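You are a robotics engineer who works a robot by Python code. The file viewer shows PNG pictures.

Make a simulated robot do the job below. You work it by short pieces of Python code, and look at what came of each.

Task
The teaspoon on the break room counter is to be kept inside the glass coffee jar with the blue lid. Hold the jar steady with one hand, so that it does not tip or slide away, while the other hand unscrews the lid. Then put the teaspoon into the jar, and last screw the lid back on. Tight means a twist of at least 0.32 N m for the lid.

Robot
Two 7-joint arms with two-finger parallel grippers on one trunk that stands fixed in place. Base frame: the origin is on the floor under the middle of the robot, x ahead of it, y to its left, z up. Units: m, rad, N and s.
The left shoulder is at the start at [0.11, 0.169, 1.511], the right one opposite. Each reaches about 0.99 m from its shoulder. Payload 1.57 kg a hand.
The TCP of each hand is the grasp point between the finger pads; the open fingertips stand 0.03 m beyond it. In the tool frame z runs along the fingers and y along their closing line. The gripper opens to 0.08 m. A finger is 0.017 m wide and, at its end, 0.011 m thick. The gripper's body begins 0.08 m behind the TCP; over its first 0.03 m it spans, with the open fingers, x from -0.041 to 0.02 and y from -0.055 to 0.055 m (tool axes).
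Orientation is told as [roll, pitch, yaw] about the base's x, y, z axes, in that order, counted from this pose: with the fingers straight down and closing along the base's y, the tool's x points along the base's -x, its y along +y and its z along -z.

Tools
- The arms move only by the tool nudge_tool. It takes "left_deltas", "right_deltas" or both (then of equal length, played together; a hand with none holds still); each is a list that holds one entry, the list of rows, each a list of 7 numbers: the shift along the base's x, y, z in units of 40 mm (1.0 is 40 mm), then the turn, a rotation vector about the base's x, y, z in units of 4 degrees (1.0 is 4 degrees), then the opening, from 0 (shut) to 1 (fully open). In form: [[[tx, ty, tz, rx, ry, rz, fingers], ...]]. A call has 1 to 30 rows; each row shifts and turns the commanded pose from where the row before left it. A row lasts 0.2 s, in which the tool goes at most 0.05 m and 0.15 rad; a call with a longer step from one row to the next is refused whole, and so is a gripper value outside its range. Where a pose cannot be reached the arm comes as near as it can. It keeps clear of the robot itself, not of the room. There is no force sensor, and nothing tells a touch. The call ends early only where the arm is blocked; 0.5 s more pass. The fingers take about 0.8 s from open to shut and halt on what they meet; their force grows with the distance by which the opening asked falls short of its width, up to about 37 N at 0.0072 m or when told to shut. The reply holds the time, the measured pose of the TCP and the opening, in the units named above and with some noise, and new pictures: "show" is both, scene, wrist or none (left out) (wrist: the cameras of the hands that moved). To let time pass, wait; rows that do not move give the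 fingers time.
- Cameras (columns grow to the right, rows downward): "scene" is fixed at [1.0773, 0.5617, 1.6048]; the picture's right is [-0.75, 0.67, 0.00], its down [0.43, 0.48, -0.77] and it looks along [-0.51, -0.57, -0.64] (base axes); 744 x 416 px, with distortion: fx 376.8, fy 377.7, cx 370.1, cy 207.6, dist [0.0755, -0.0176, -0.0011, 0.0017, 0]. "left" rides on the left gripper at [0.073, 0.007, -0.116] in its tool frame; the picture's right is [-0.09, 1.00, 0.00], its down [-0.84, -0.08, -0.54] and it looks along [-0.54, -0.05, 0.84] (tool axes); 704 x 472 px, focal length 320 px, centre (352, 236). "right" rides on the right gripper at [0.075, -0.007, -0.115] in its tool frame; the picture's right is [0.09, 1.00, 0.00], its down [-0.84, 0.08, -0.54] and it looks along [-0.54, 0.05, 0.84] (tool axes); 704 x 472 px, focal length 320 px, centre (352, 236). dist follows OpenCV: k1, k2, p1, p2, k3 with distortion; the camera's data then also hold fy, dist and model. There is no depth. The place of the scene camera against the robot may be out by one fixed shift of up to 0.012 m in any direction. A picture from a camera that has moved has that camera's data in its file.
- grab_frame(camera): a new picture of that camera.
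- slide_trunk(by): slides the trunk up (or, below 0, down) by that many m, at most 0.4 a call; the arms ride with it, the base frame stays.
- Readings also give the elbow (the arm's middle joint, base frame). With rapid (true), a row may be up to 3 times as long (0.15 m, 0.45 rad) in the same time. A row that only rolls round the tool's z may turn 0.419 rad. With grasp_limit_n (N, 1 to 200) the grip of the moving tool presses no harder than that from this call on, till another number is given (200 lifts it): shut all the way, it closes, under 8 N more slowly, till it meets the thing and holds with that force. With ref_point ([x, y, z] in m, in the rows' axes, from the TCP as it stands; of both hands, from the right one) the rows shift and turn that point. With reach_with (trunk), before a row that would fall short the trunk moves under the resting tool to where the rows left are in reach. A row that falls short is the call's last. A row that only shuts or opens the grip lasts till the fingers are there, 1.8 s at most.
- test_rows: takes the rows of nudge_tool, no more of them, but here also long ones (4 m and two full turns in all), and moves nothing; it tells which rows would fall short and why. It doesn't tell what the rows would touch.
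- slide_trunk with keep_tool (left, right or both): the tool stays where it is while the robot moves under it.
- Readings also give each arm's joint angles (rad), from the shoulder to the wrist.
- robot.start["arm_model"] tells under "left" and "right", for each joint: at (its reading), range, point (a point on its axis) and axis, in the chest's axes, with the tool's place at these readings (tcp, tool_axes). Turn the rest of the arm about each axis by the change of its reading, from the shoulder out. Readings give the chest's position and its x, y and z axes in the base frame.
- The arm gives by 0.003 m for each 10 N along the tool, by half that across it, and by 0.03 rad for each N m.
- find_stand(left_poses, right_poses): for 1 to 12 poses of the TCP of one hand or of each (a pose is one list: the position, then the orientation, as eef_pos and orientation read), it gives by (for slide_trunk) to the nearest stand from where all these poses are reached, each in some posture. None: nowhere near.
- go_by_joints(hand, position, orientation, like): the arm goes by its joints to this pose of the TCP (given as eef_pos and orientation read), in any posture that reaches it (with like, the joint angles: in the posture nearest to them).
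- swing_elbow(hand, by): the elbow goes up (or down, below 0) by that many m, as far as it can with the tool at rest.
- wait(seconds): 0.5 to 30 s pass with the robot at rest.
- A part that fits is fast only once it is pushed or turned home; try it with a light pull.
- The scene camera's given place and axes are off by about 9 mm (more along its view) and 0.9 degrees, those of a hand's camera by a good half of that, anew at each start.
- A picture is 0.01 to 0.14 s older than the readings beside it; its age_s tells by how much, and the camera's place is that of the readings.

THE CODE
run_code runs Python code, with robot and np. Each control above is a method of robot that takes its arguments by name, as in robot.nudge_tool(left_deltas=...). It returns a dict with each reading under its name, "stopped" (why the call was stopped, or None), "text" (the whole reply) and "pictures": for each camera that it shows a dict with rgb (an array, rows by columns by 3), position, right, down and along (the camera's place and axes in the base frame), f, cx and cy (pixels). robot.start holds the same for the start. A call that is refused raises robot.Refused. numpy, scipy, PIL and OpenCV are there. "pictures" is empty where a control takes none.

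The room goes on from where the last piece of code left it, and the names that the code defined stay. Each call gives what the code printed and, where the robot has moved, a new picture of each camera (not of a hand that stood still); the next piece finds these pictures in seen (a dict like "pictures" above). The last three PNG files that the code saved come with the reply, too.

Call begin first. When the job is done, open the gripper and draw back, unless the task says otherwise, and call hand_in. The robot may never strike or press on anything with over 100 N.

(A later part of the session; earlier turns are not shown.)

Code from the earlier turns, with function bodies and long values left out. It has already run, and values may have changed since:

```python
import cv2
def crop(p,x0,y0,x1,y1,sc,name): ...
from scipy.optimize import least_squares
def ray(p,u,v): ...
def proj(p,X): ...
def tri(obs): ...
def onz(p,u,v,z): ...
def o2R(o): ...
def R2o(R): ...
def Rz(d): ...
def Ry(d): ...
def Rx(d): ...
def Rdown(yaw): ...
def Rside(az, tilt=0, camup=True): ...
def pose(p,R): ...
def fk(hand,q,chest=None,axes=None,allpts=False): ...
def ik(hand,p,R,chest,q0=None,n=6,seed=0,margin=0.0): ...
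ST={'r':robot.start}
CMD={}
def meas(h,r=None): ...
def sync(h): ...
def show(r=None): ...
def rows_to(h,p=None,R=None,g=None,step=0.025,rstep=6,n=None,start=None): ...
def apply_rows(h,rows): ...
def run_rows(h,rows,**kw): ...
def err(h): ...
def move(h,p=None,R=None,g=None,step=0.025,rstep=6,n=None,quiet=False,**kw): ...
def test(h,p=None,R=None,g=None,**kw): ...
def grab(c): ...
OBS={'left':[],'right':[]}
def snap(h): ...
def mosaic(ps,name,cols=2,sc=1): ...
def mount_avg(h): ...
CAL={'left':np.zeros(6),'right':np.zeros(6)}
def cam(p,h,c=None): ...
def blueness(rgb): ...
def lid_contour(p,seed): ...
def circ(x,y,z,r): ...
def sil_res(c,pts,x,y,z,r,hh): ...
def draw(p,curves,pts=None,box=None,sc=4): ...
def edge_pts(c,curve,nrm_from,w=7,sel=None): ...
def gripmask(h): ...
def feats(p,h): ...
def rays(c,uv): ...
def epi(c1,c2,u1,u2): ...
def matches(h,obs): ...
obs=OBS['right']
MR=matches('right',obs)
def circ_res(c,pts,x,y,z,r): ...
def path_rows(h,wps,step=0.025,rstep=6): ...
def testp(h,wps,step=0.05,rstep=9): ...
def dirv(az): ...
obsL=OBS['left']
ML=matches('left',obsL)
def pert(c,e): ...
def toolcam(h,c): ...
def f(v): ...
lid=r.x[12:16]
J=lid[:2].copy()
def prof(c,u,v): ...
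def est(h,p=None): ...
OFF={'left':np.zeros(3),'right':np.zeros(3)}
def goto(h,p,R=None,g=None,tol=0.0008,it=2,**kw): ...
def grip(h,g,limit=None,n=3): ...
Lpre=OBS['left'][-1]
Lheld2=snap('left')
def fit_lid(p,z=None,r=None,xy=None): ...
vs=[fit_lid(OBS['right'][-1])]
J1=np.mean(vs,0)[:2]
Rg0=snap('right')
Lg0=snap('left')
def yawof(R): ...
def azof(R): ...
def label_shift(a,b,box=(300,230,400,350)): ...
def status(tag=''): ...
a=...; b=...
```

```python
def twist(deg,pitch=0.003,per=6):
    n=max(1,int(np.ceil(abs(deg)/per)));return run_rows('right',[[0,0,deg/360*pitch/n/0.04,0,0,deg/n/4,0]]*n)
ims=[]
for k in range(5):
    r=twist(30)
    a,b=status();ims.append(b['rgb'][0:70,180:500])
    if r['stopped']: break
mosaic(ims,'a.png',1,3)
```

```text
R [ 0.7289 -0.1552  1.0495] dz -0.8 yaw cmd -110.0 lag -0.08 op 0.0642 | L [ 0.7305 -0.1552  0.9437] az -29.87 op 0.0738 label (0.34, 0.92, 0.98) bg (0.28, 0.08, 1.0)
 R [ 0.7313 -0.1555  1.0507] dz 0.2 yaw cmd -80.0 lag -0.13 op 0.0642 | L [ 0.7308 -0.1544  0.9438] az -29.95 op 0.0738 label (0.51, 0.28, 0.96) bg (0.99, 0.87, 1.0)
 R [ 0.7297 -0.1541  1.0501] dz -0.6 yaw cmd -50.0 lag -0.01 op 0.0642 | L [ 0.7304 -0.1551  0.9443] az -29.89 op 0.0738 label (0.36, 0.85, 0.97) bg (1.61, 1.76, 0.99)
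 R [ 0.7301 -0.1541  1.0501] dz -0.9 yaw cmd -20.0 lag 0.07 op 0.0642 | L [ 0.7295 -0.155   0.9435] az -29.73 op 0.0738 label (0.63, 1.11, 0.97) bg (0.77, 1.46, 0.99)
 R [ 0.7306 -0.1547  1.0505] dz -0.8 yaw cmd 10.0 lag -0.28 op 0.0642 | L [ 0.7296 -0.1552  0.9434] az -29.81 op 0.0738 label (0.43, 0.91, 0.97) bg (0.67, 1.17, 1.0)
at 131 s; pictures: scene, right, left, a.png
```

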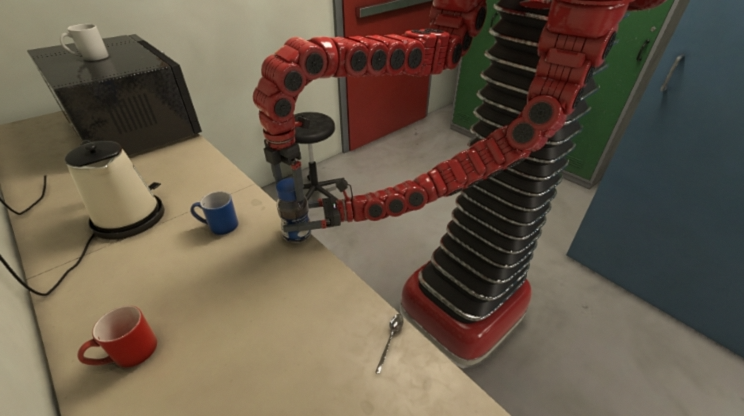

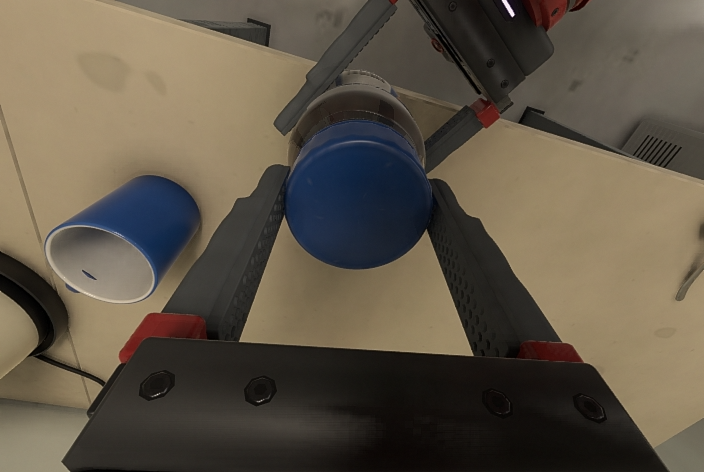

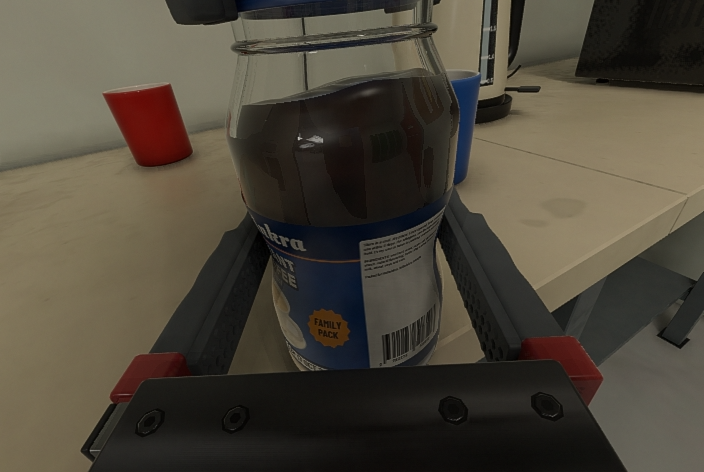

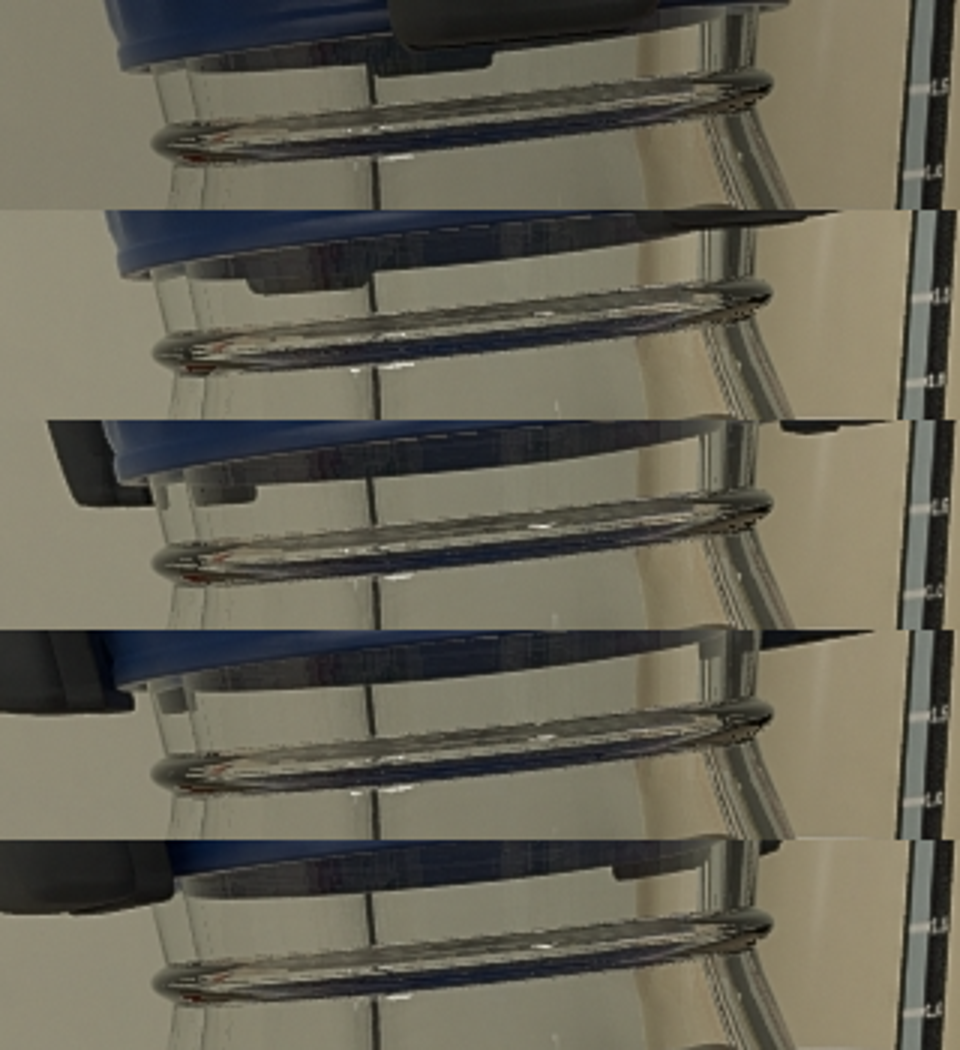

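```python
ims=[]
for k in range(5):
    r=twist(30,0.0035)
    a,b=status();ims.append(b['rgb'][0:70,180:500])
    if r['stopped']: break
mosaic(ims,'a.png',1,3);print(ST['r']['right_joint angles'])
```

```text
R [ 0.7315 -0.1536  1.0506] dz -0.9 yaw cmd 40.0 lag 0.15 op 0.0642 | L [ 0.7305 -0.1546  0.9431] az -29.88 op 0.0738 label (0.4, 0.78, 0.97) bg (0.82, 0.88, 1.0)
 R [ 0.731  -0.1549  1.0517] dz -0.2 yaw cmd 70.0 lag -0.17 op 0.0642 | L [ 0.7311 -0.1542  0.9434] az -29.90 op 0.0738 label (0.7, 0.41, 0.96) bg (0.88, 0.85, 1.0)
 R [ 0.7307 -0.1548  1.0519] dz -0.3 yaw cmd 100.0 lag -0.06 op 0.0642 | L [ 0.731  -0.1551  0.9435] az -29.90 op 0.0738 label (0.49, 0.1, 0.98) bg (0.32, 0.92, 1.0)
 R [ 0.7289 -0.1542  1.0548] dz 2.4 yaw cmd 130.0 lag -0.09 op 0.0642 | L [ 0.7304 -0.1554  0.9429] az -29.93 op 0.0738 label (0.71, 0.41, 0.96) bg (0.79, 1.03, 1.0)
 R [ 0.7308 -0.1549  1.0553] dz 2.6 yaw cmd 160.0 lag 0.03 op 0.0642 | L [ 0.7308 -0.1555  0.9429] az -29.85 op 0.0738 label (0.79, 0.49, 0.95) bg (0.52, 0.93, 0.99)
[0.063, 0.597, -0.059, -0.009, 0.024, -0.586, -2.735]
at 145 s; pictures: scene, right, left, a.png
```

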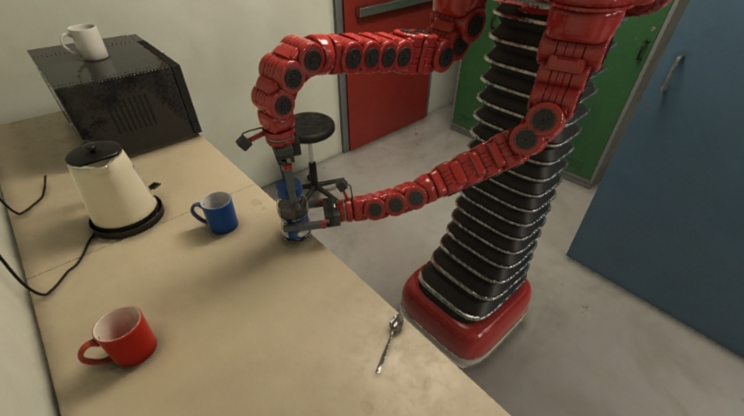

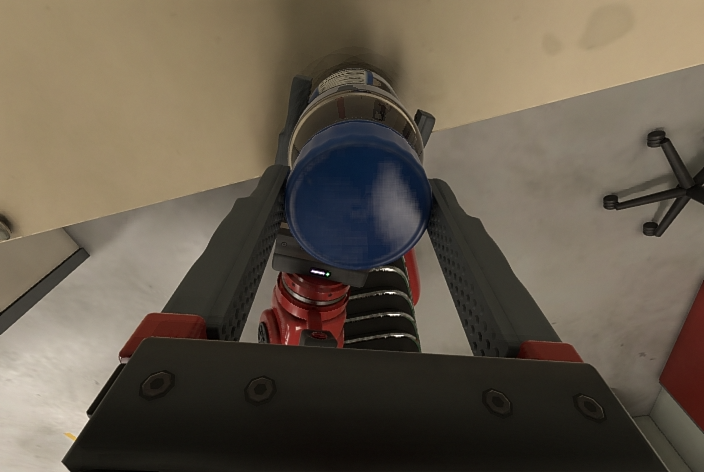

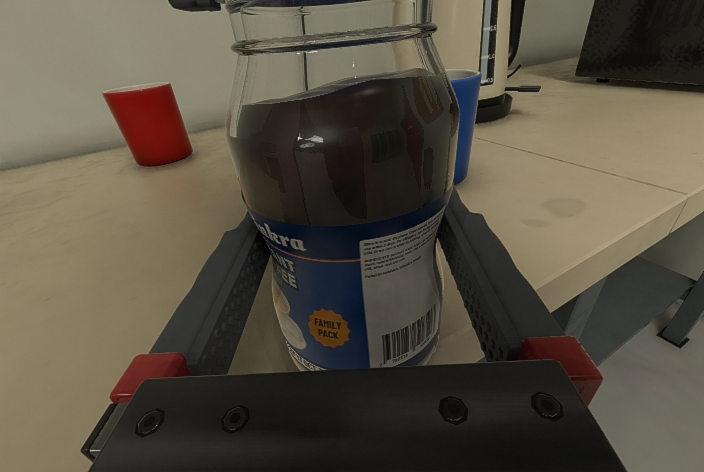

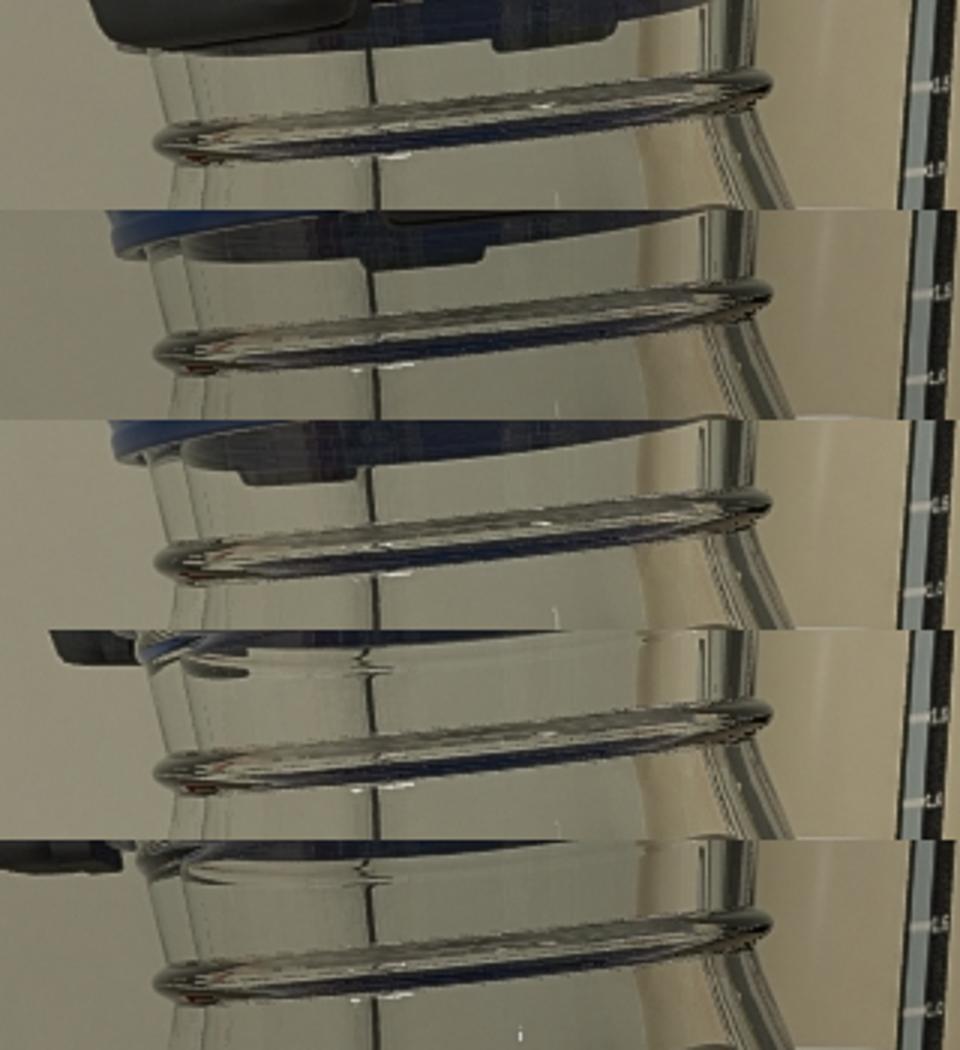

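```python
Roff=dict(cmd=[x.copy() if hasattr(x,'copy') else x for x in CMD['right']],est=est('right',OBS['right'][-1]),pic=OBS['right'][-1],off=OFF['right'].copy())
for k in range(3):
    run_rows('right',[[0,0,0.0015/0.04,0,0,0,0]]*2);a,b=status()
```

```text
R [ 0.7312 -0.156   1.0574] dz 1.7 yaw cmd 160.0 lag 0.01 op 0.0644 | L [ 0.7308 -0.1556  0.9429] az -29.92 op 0.0738 label (0.56, 0.57, 0.95) bg (0.33, 0.89, 1.0)
 R [ 0.7292 -0.156   1.061 ] dz 2.2 yaw cmd 160.0 lag 0.08 op 0.0644 | L [ 0.7305 -0.1554  0.943 ] az -29.89 op 0.0738 label (0.78, 1.01, 0.98) bg (0.68, 1.47, 0.99)
 R [ 0.7284 -0.1555  1.062 ] dz 0.3 yaw cmd 160.0 lag -0.13 op 0.0644 | L [ 0.7304 -0.1557  0.9431] az -30.01 op 0.0738 label (0.89, 1.4, 0.96) bg (0.66, 1.79, 0.99)
at 152 s; pictures: scene, right, left
```

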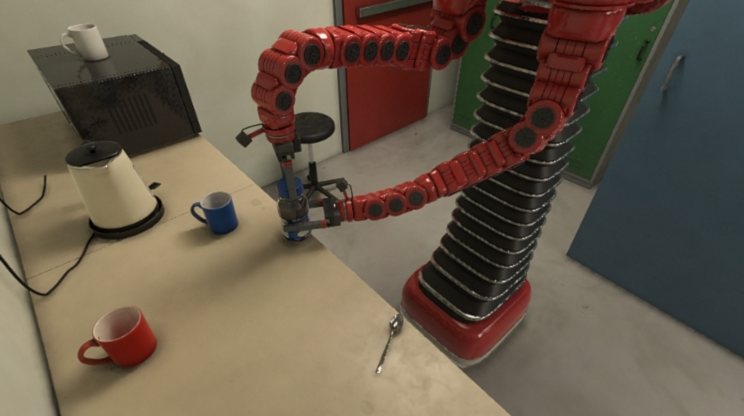

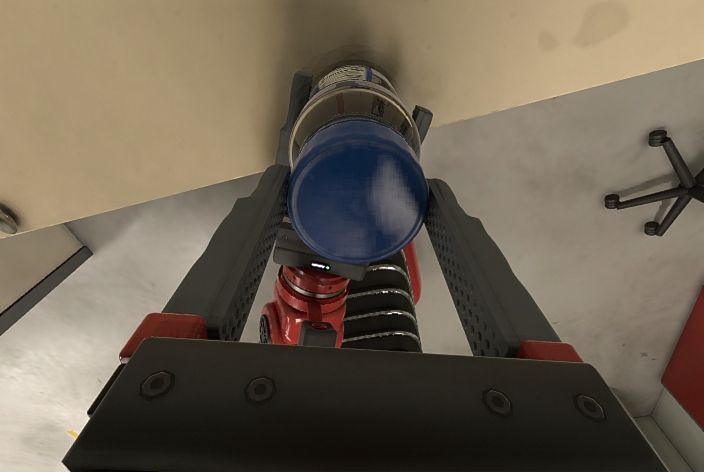

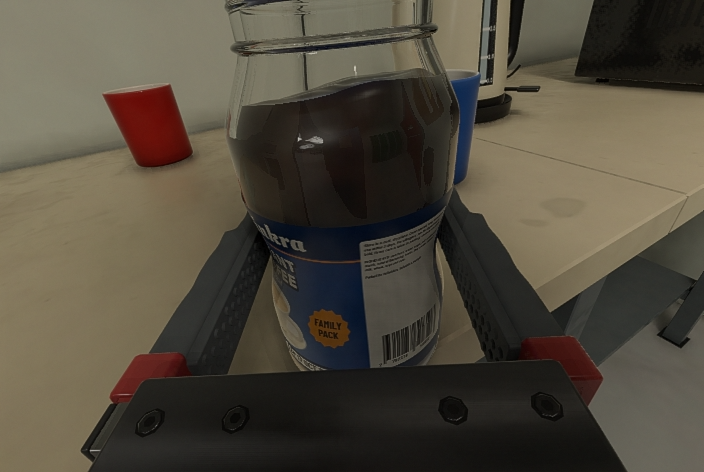

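```python
mosaic([draw(p,[],None,(260,90,460,290),2.5) for p in [Rg0]+OBS['right'][-6:]],'a.png',4)
mosaic([p['rgb'][0:70,140:500] for p in OBS['left'][-5:]],'b.png',1,3)
def lid_in_tool(p):
    c=toolcam('right',CAL['right']);c['rgb']=p['rgb'];v=np.array([0,0,0.005])
    for w in(9,4):
        e=edge_pts(c,circ(*v,lid[3]),v,w=w,sel=lambda q,cen:q[1]>cen[1]+10)
        v=least_squares(lambda v:circ_res(c,e,*v,lid[3]),v,loss='cauchy',x_scale=.001).x
    return v
for p in [Rg0]+OBS['right'][-9:]: print(lid_in_tool(p)*1000)
```

```text
[ 0.9359 -0.1423  4.6599]
[-0.1545  0.0923  6.0482]
[-0.0993  0.103   5.987 ]
[0.0134 0.1298 5.8653]
[-0.8123  0.0872  6.826 ]
[-2.8509 -0.7381 10.2308]
[-6.216   1.3154 12.0591]
[-17.7807   2.0679  27.5918]
[-11.8612   2.0443  22.6194]
[-7.4193  1.3848 18.4182]
at 152 s; pictures: a.png, b.png
```

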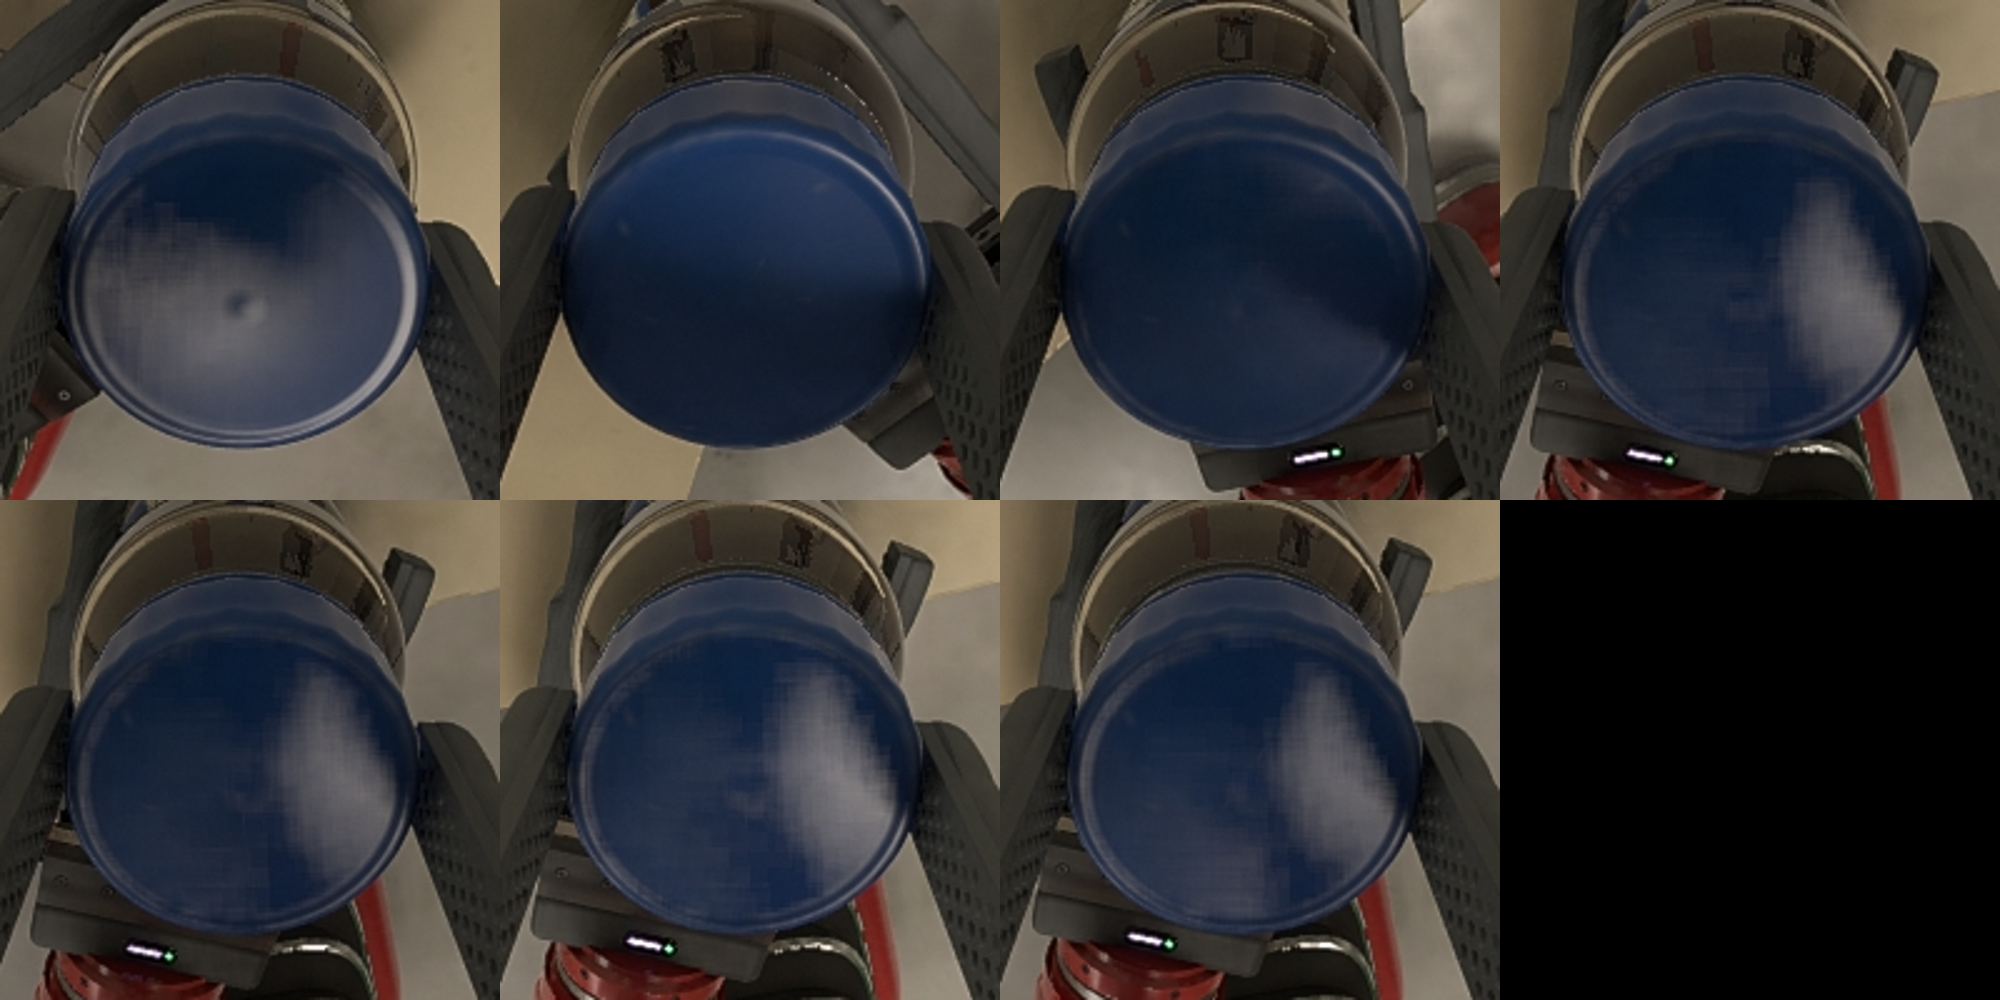

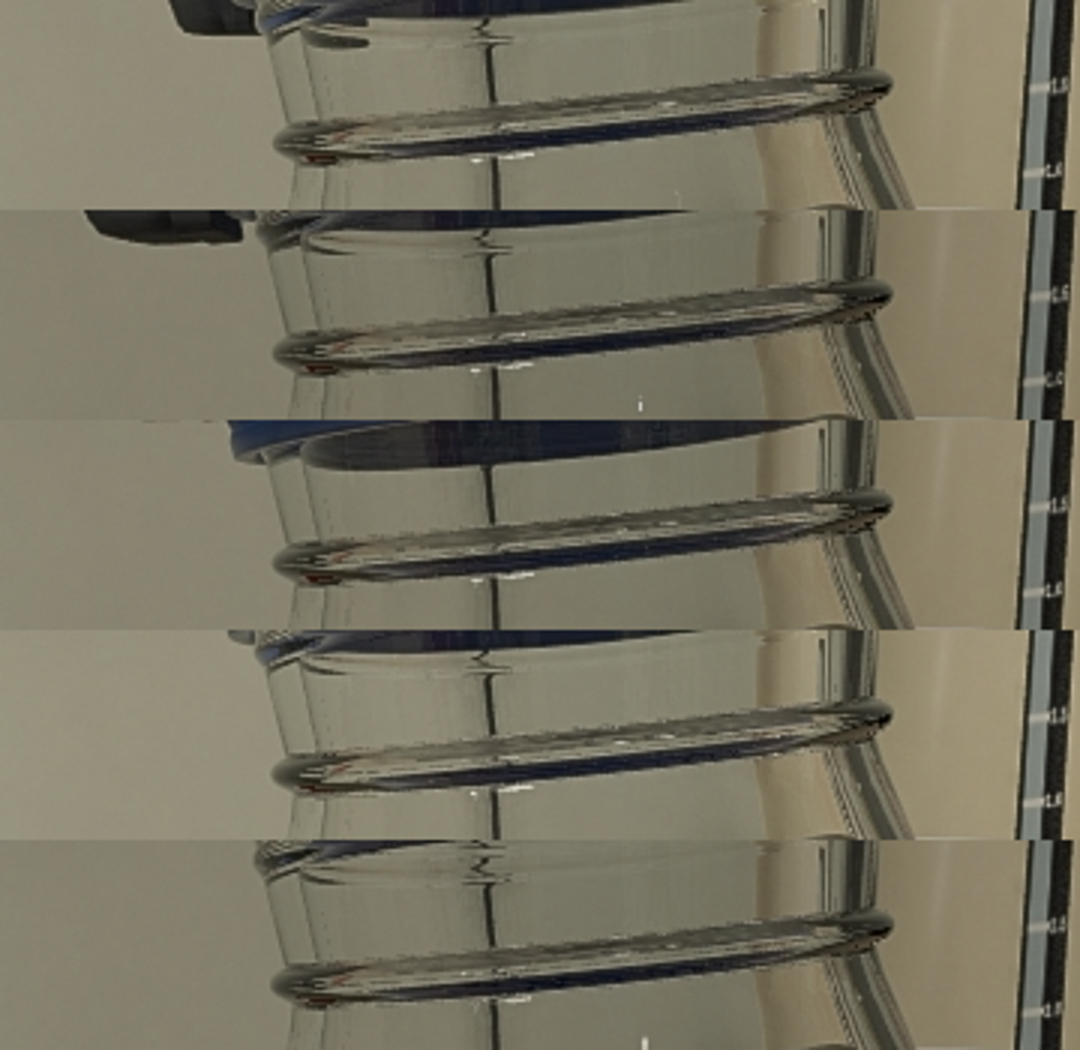

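```python
ps=[]
for d in(0.004,0.008,0.02):
    n=max(2,int(d/0.002));run_rows('right',[[0,0,d/n/0.04,0,0,0,0]]*n);a,b=status();ps.append(a)
mosaic([draw(p,[],None,(260,40,460,290),2.5) for p in ps],'a.png',3)
crop(robot.grab_frame(camera='scene')['pictures']['scene'],240,130,360,250,7,'b.png')
```

```text
R [ 0.7292 -0.1547  1.0676] dz 1.8 yaw cmd 160.0 lag -0.00 op 0.0644 | L [ 0.7302 -0.1552  0.9434] az -29.85 op 0.0738 label (0.81, 1.1, 0.98) bg (0.22, 0.34, 0.99)
 R [ 0.7278 -0.155   1.0749] dz 1.2 yaw cmd 160.0 lag 0.00 op 0.0644 | L [ 0.7296 -0.1557  0.9436] az -29.91 op 0.0738 label (0.8, 1.85, 0.97) bg (0.74, 1.74, 0.99)
 R [ 0.7282 -0.1556  1.0958] dz 2.1 yaw cmd 160.0 lag -0.01 op 0.0644 | L [ 0.7301 -0.1557  0.9438] az -29.95 op 0.0738 label (0.68, 0.79, 0.98) bg (0.51, 0.94, 1.0)
at 159 s; pictures: scene, right, left, a.png, b.png
```

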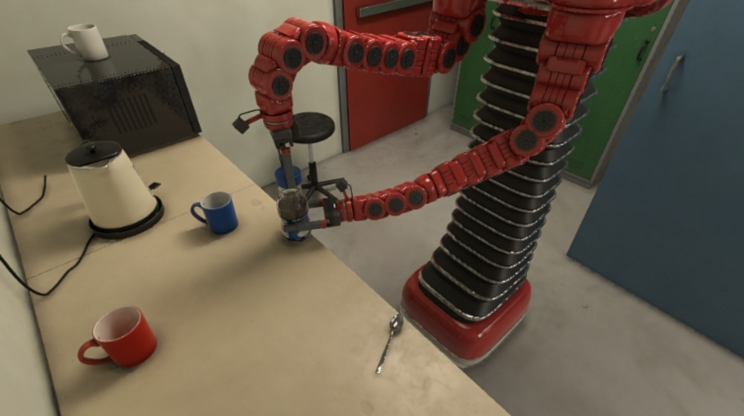

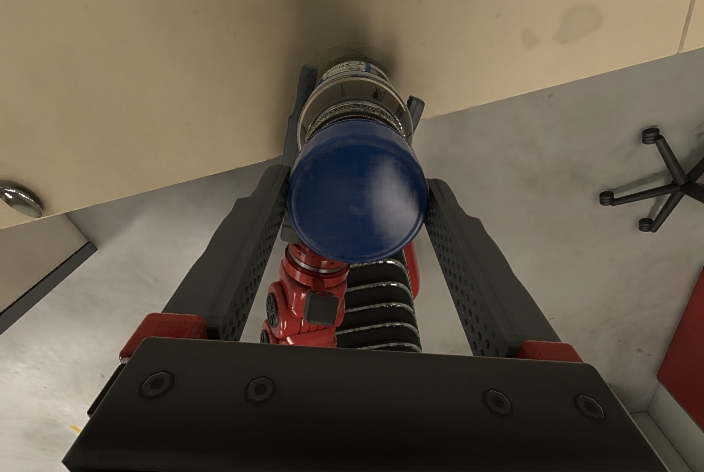

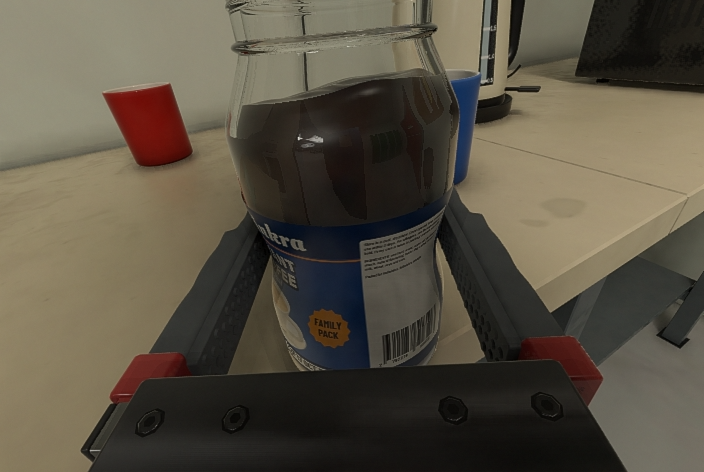

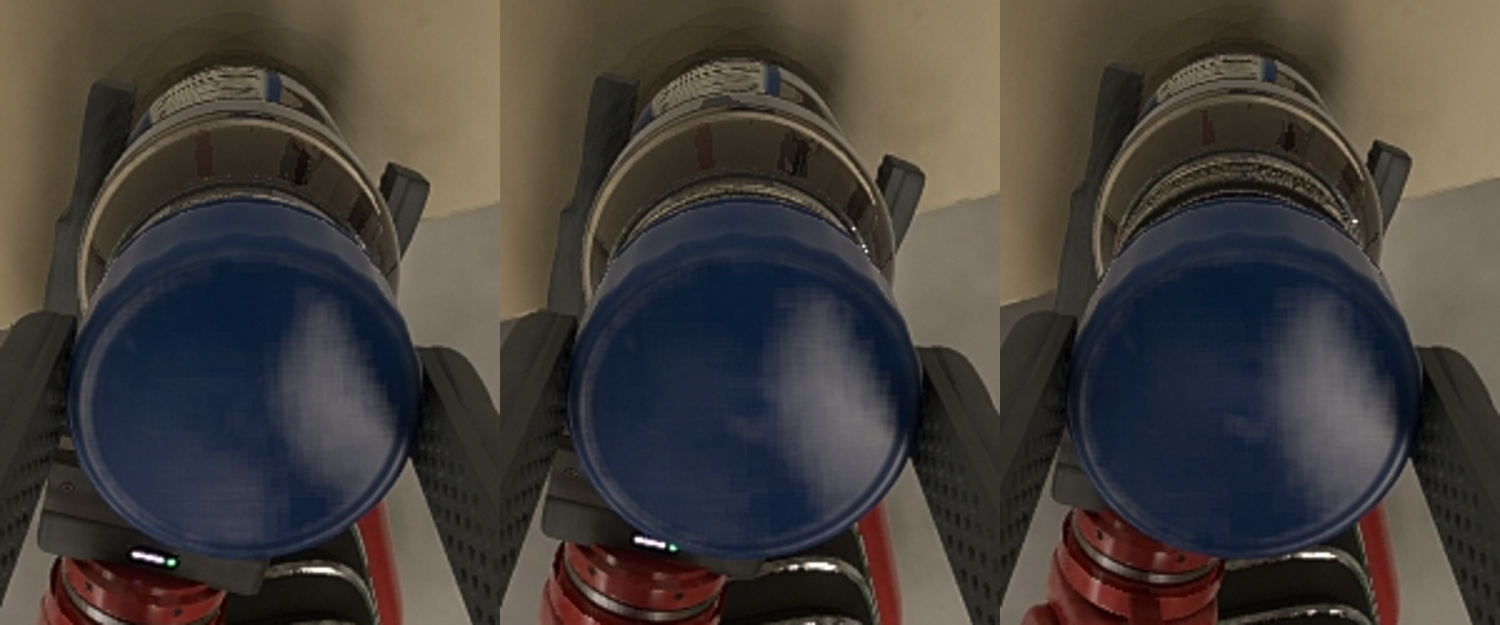

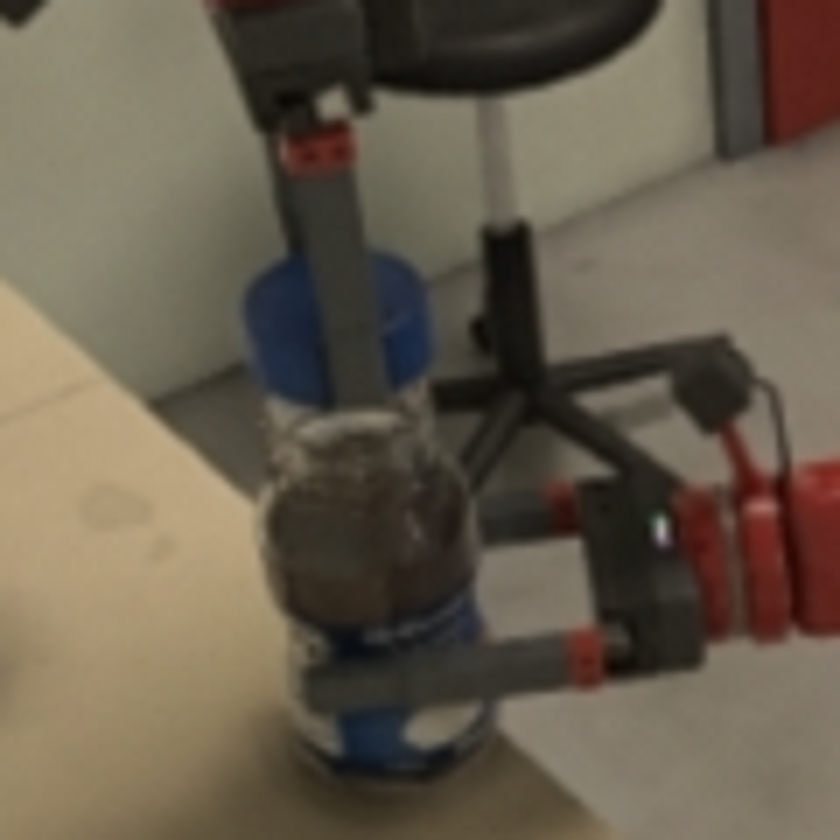

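```python
move('right',[0.725,-0.16,1.125],step=0.01)
move('right',[0.705,-0.26,1.135],step=0.015);pa=snap('right')
move('right',[0.66,-0.25,1.16],step=0.015);pb=snap('right')
mosaic([pa,pb],'a.png')
```

```text
right at [ 0.7211 -0.1608  1.1271] err mm [-3.9 -0.8  2.1] deg [ 0.15  0.07 -0.09] open 0.0644 q [-0.01, 0.59, -0.002, 0.08, 0.003, -0.696, -2.779]
right at [ 0.7022 -0.261   1.1377] err mm [-2.8 -1.   2.7] deg [0.25 0.03 0.03] open 0.0644 q [0.485, 0.625, -0.211, 0.049, 0.14, -0.677, -2.81]
right at [ 0.6638 -0.2526  1.1576] err mm [ 3.8 -2.6 -2.4] deg [ 0.29  0.14 -0.09] open 0.0644 q [0.836, 0.649, -0.424, 0.073, 0.326, -0.698, -2.651]
at 166 s; pictures: scene, right, left, a.png
```

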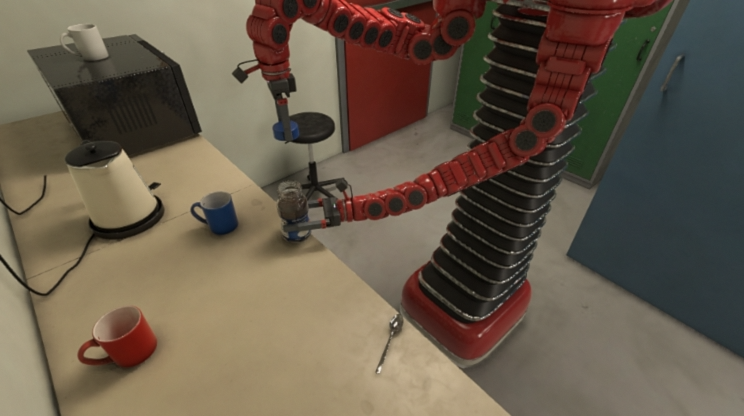

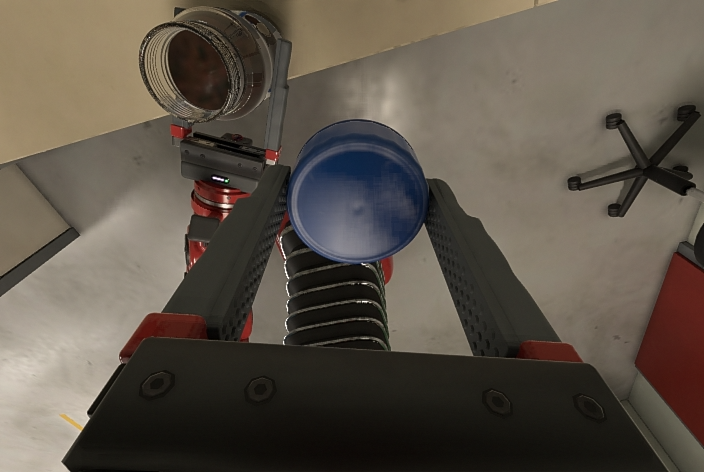

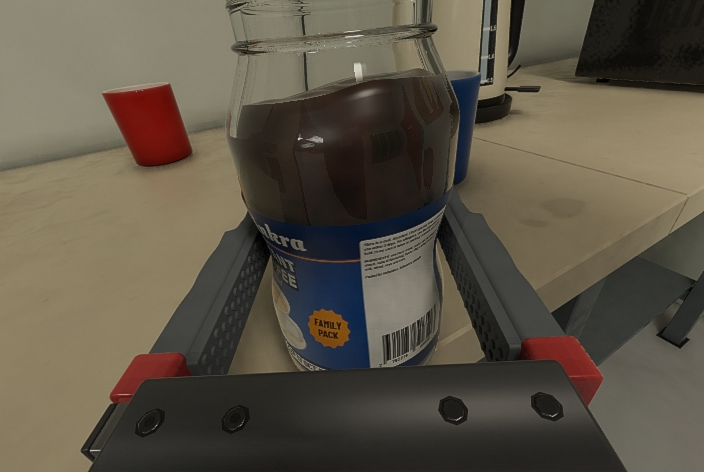

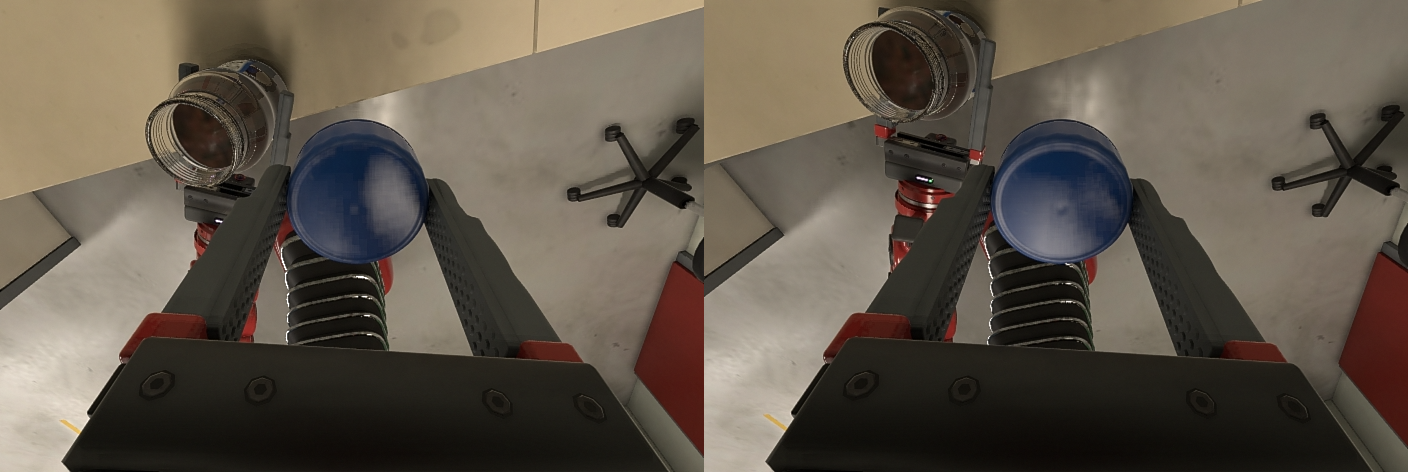

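```python
mosaic([draw(cam(p,'right'),[circ(*J1,1.043,0.0285),circ(*J1,1.043,0.0255)],None,b,5) for p,b in((pa,(130,50,300,200)),(pb,(130,0,300,150)))],'a.png')
ims=[]
for i in range(2,7):
    c=cam(obsL[i],'left');uv=proj(c,[[0.7025,0.2317,0.884],[0.8255,0.2919,0.884]]);m=uv.mean(0).astype(int);b=(m[0]-100,m[1]-80,m[0]+100,m[1]+80);print(i,b)
    ims.append(draw(c,[],None,b,3.5))
mosaic(ims,'b.png',3)
```

```text
2 (np.int64(274), np.int64(100), np.int64(474), np.int64(260))
3 (np.int64(314), np.int64(38), np.int64(514), np.int64(198))
4 (np.int64(235), np.int64(105), np.int64(435), np.int64(265))
5 (np.int64(195), np.int64(55), np.int64(395), np.int64(215))
6 (np.int64(160), np.int64(4), np.int64(360), np.int64(164))
at 166 s; pictures: a.png
```

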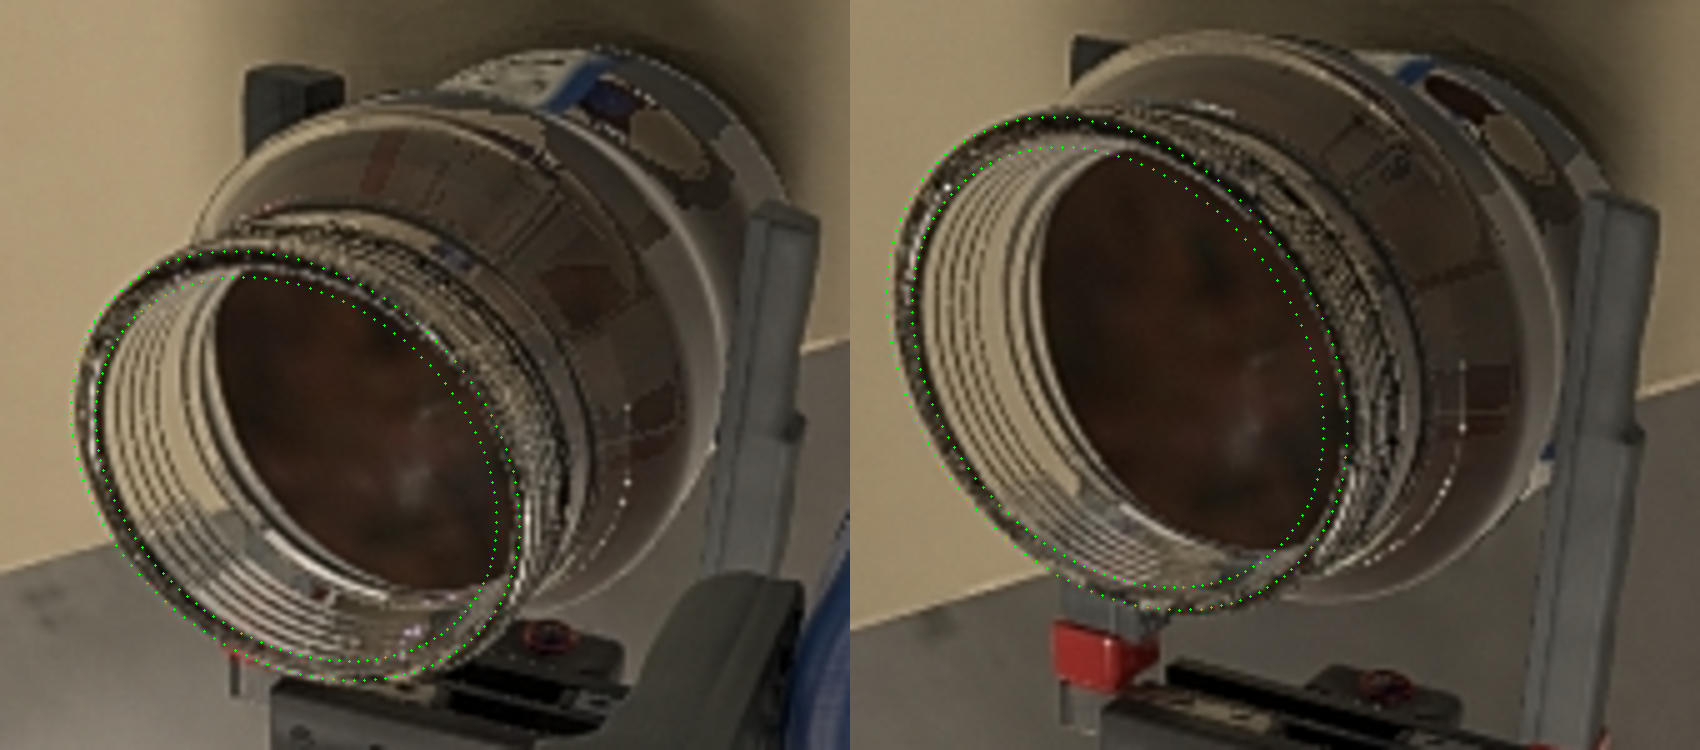

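View /workdir/runs/start0/b.png

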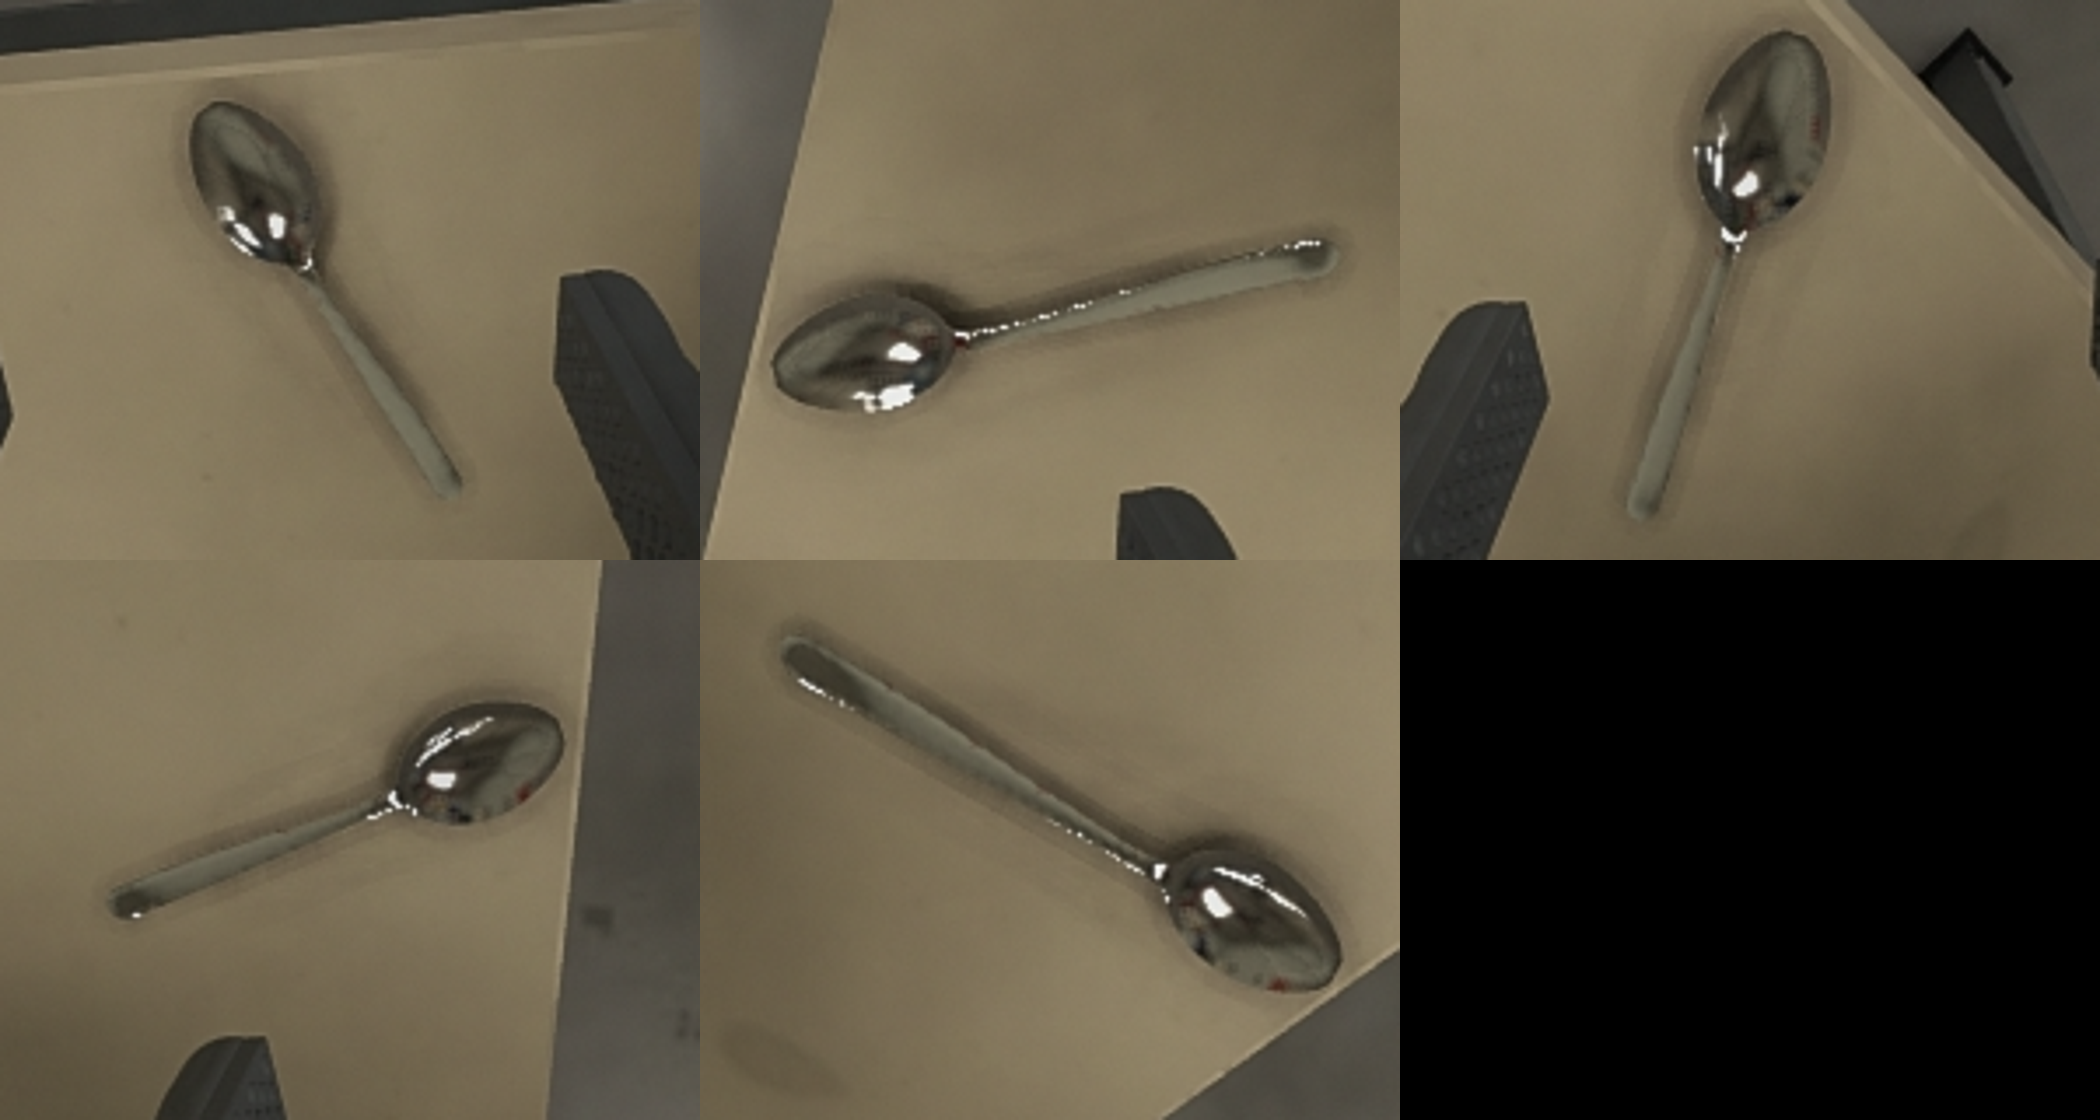

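```python
bx={2:(274,100,0,0),3:(314,38,700,0),4:(235,105,1400,0),5:(195,55,0,560),6:(160,4,700,560)}
def T5(d): return tri([(cam(obsL[i],'left'),bx[i][0]+(u-bx[i][2])/3.5,bx[i][1]+(v-bx[i][3])/3.5) for i,(u,v) in d.items()])
SP={}
SP['tip']=T5({2:(210,103),3:(773,372),4:(1790,32),5:(563,735),6:(1335,977)})
SP['neck']=T5({2:(302,264),3:(958,340),4:(1735,236),5:(398,798),6:(1166,878)})
SP['end']=T5({2:(454,498),3:(1337,253),4:(1639,520),5:(110,909),6:(785,645)})
for k,v in SP.items(): print(k,v)
A,N,B=[SP[k][0] for k in('tip','neck','end')];print(np.linalg.norm(B-A),np.degrees(np.arctan2(*(B-A)[1::-1])))
pts=[]
for i,j,u1,u2 in ML:
    c1,c2=cam(obsL[i],'left'),cam(obsL[j],'left')
    for a,b in zip(u1,u2):
        X,e=tri([(c1,*a),(c2,*b)]);ang=np.degrees(np.arccos(ray(c1,*a)[1]@ray(c2,*b)[1]))
        if ang>12 and max(e)<0.0015 and 0.86<X[2]<0.9 and X[1]>0: pts.append([*X,ang])
print(np.array(pts))
pts=[]
for i,j,u1,u2 in MR:
    c1,c2=cam(obs[i],'right'),cam(obs[j],'right')
    for a,b in zip(u1,u2):
        X,e=tri([(c1,*a),(c2,*b)]);ang=np.degrees(np.arccos(ray(c1,*a)[1]@ray(c2,*b)[1]))
        if ang>12 and max(e)<0.0015 and 0.86<X[2]<0.9: pts.append([*X,ang])
print(np.array(pts))
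```

```text
tip (array([0.7063, 0.2253, 0.8899]), [0.0009, 0.0003, 0.0026, 0.0009, 0.0008])
neck (array([0.7475, 0.2453, 0.8921]), [0.0004, 0.0004, 0.0002, 0.0004, 0.0008])
end (array([0.8309, 0.2864, 0.881 ]), [0.0005, 0.0008, 0.0005, 0.0002, 0.0009])
0.13903009549361095 26.121209403884436
[[ 0.7216  0.225   0.8896 20.1639]
 [ 0.736   0.2389  0.8912 18.6399]
 [ 0.7187  0.2332  0.8838 21.1322]
 [ 0.7815  0.2605  0.8883 17.3563]
 [ 0.7094  0.2277  0.8878 17.9061]
 [ 0.7314  0.2345  0.8977 18.3182]
 [ 0.7352  0.2402  0.8961 18.1941]
 [ 0.7477  0.2582  0.8865 17.4176]
 [ 0.7614  0.2387  0.8829 16.9157]
 [ 0.7804  0.2567  0.8855 12.6631]
 [ 0.7388  0.2357  0.8902 13.4697]
 [ 0.7384  0.2356  0.8904 13.4866]
 [ 0.7379  0.2397  0.8892 13.5269]
 [ 0.7312  0.235   0.867  12.6131]
 [ 0.7037  0.2152  0.8781 25.5819]
 [ 0.718   0.2328  0.8796 26.2667]
 [ 0.8256  0.2841  0.8805 13.0098]
 [ 0.7377  0.2351  0.8919 14.8845]
 [ 0.7361  0.239   0.8936 15.2136]
 [ 0.7202  0.2241  0.8971 15.618 ]
 [ 0.7363  0.2387  0.8969 17.5233]
 [ 0.7363  0.2387  0.8969 17.5233]
 [ 0.7384  0.2358  0.8916 21.682 ]
 [ 0.7366  0.2342  0.8935 20.9375]
 [ 0.7363  0.2384  0.8968 24.1659]
 [ 0.737   0.245   0.8957 27.7938]
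 [ 0.737   0.2349  0.8938 27.7016]
 [ 0.736   0.2382  0.8958 19.7657]
 [ 0.736   0.2382  0.8958 19.7657]
 [ 1.0598  0.2458  0.8824 24.6172]
 [ 1.0677  0.2762  0.8852 12.0684]
 [ 1.2986  0.1887  0.878  20.618 ]]
[[ 0.7347 -0.3472  0.8824 34.8869]
 [ 0.7206 -0.0852  0.8876 12.7133]
 [ 0.7368 -0.3493  0.8776 31.8742]
 [ 0.7207 -0.0848  0.8823 17.3161]
 [ 0.7438 -0.316   0.8849 12.264 ]
 [ 0.7208 -0.0842  0.8859 16.5877]
 [ 0.7368  0.2266  0.8732 12.2301]
 [ 0.6919 -0.3053  0.8737 17.338 ]
 [ 0.6907 -0.3045  0.8752 17.339 ]
 [ 0.7434 -0.3179  0.8815 14.5517]
 [ 0.7207 -0.0842  0.8795 13.9896]
 [ 0.7196 -0.0846  0.882  22.975 ]]
at 166 s; pictures: none, as the robot has not moved
```

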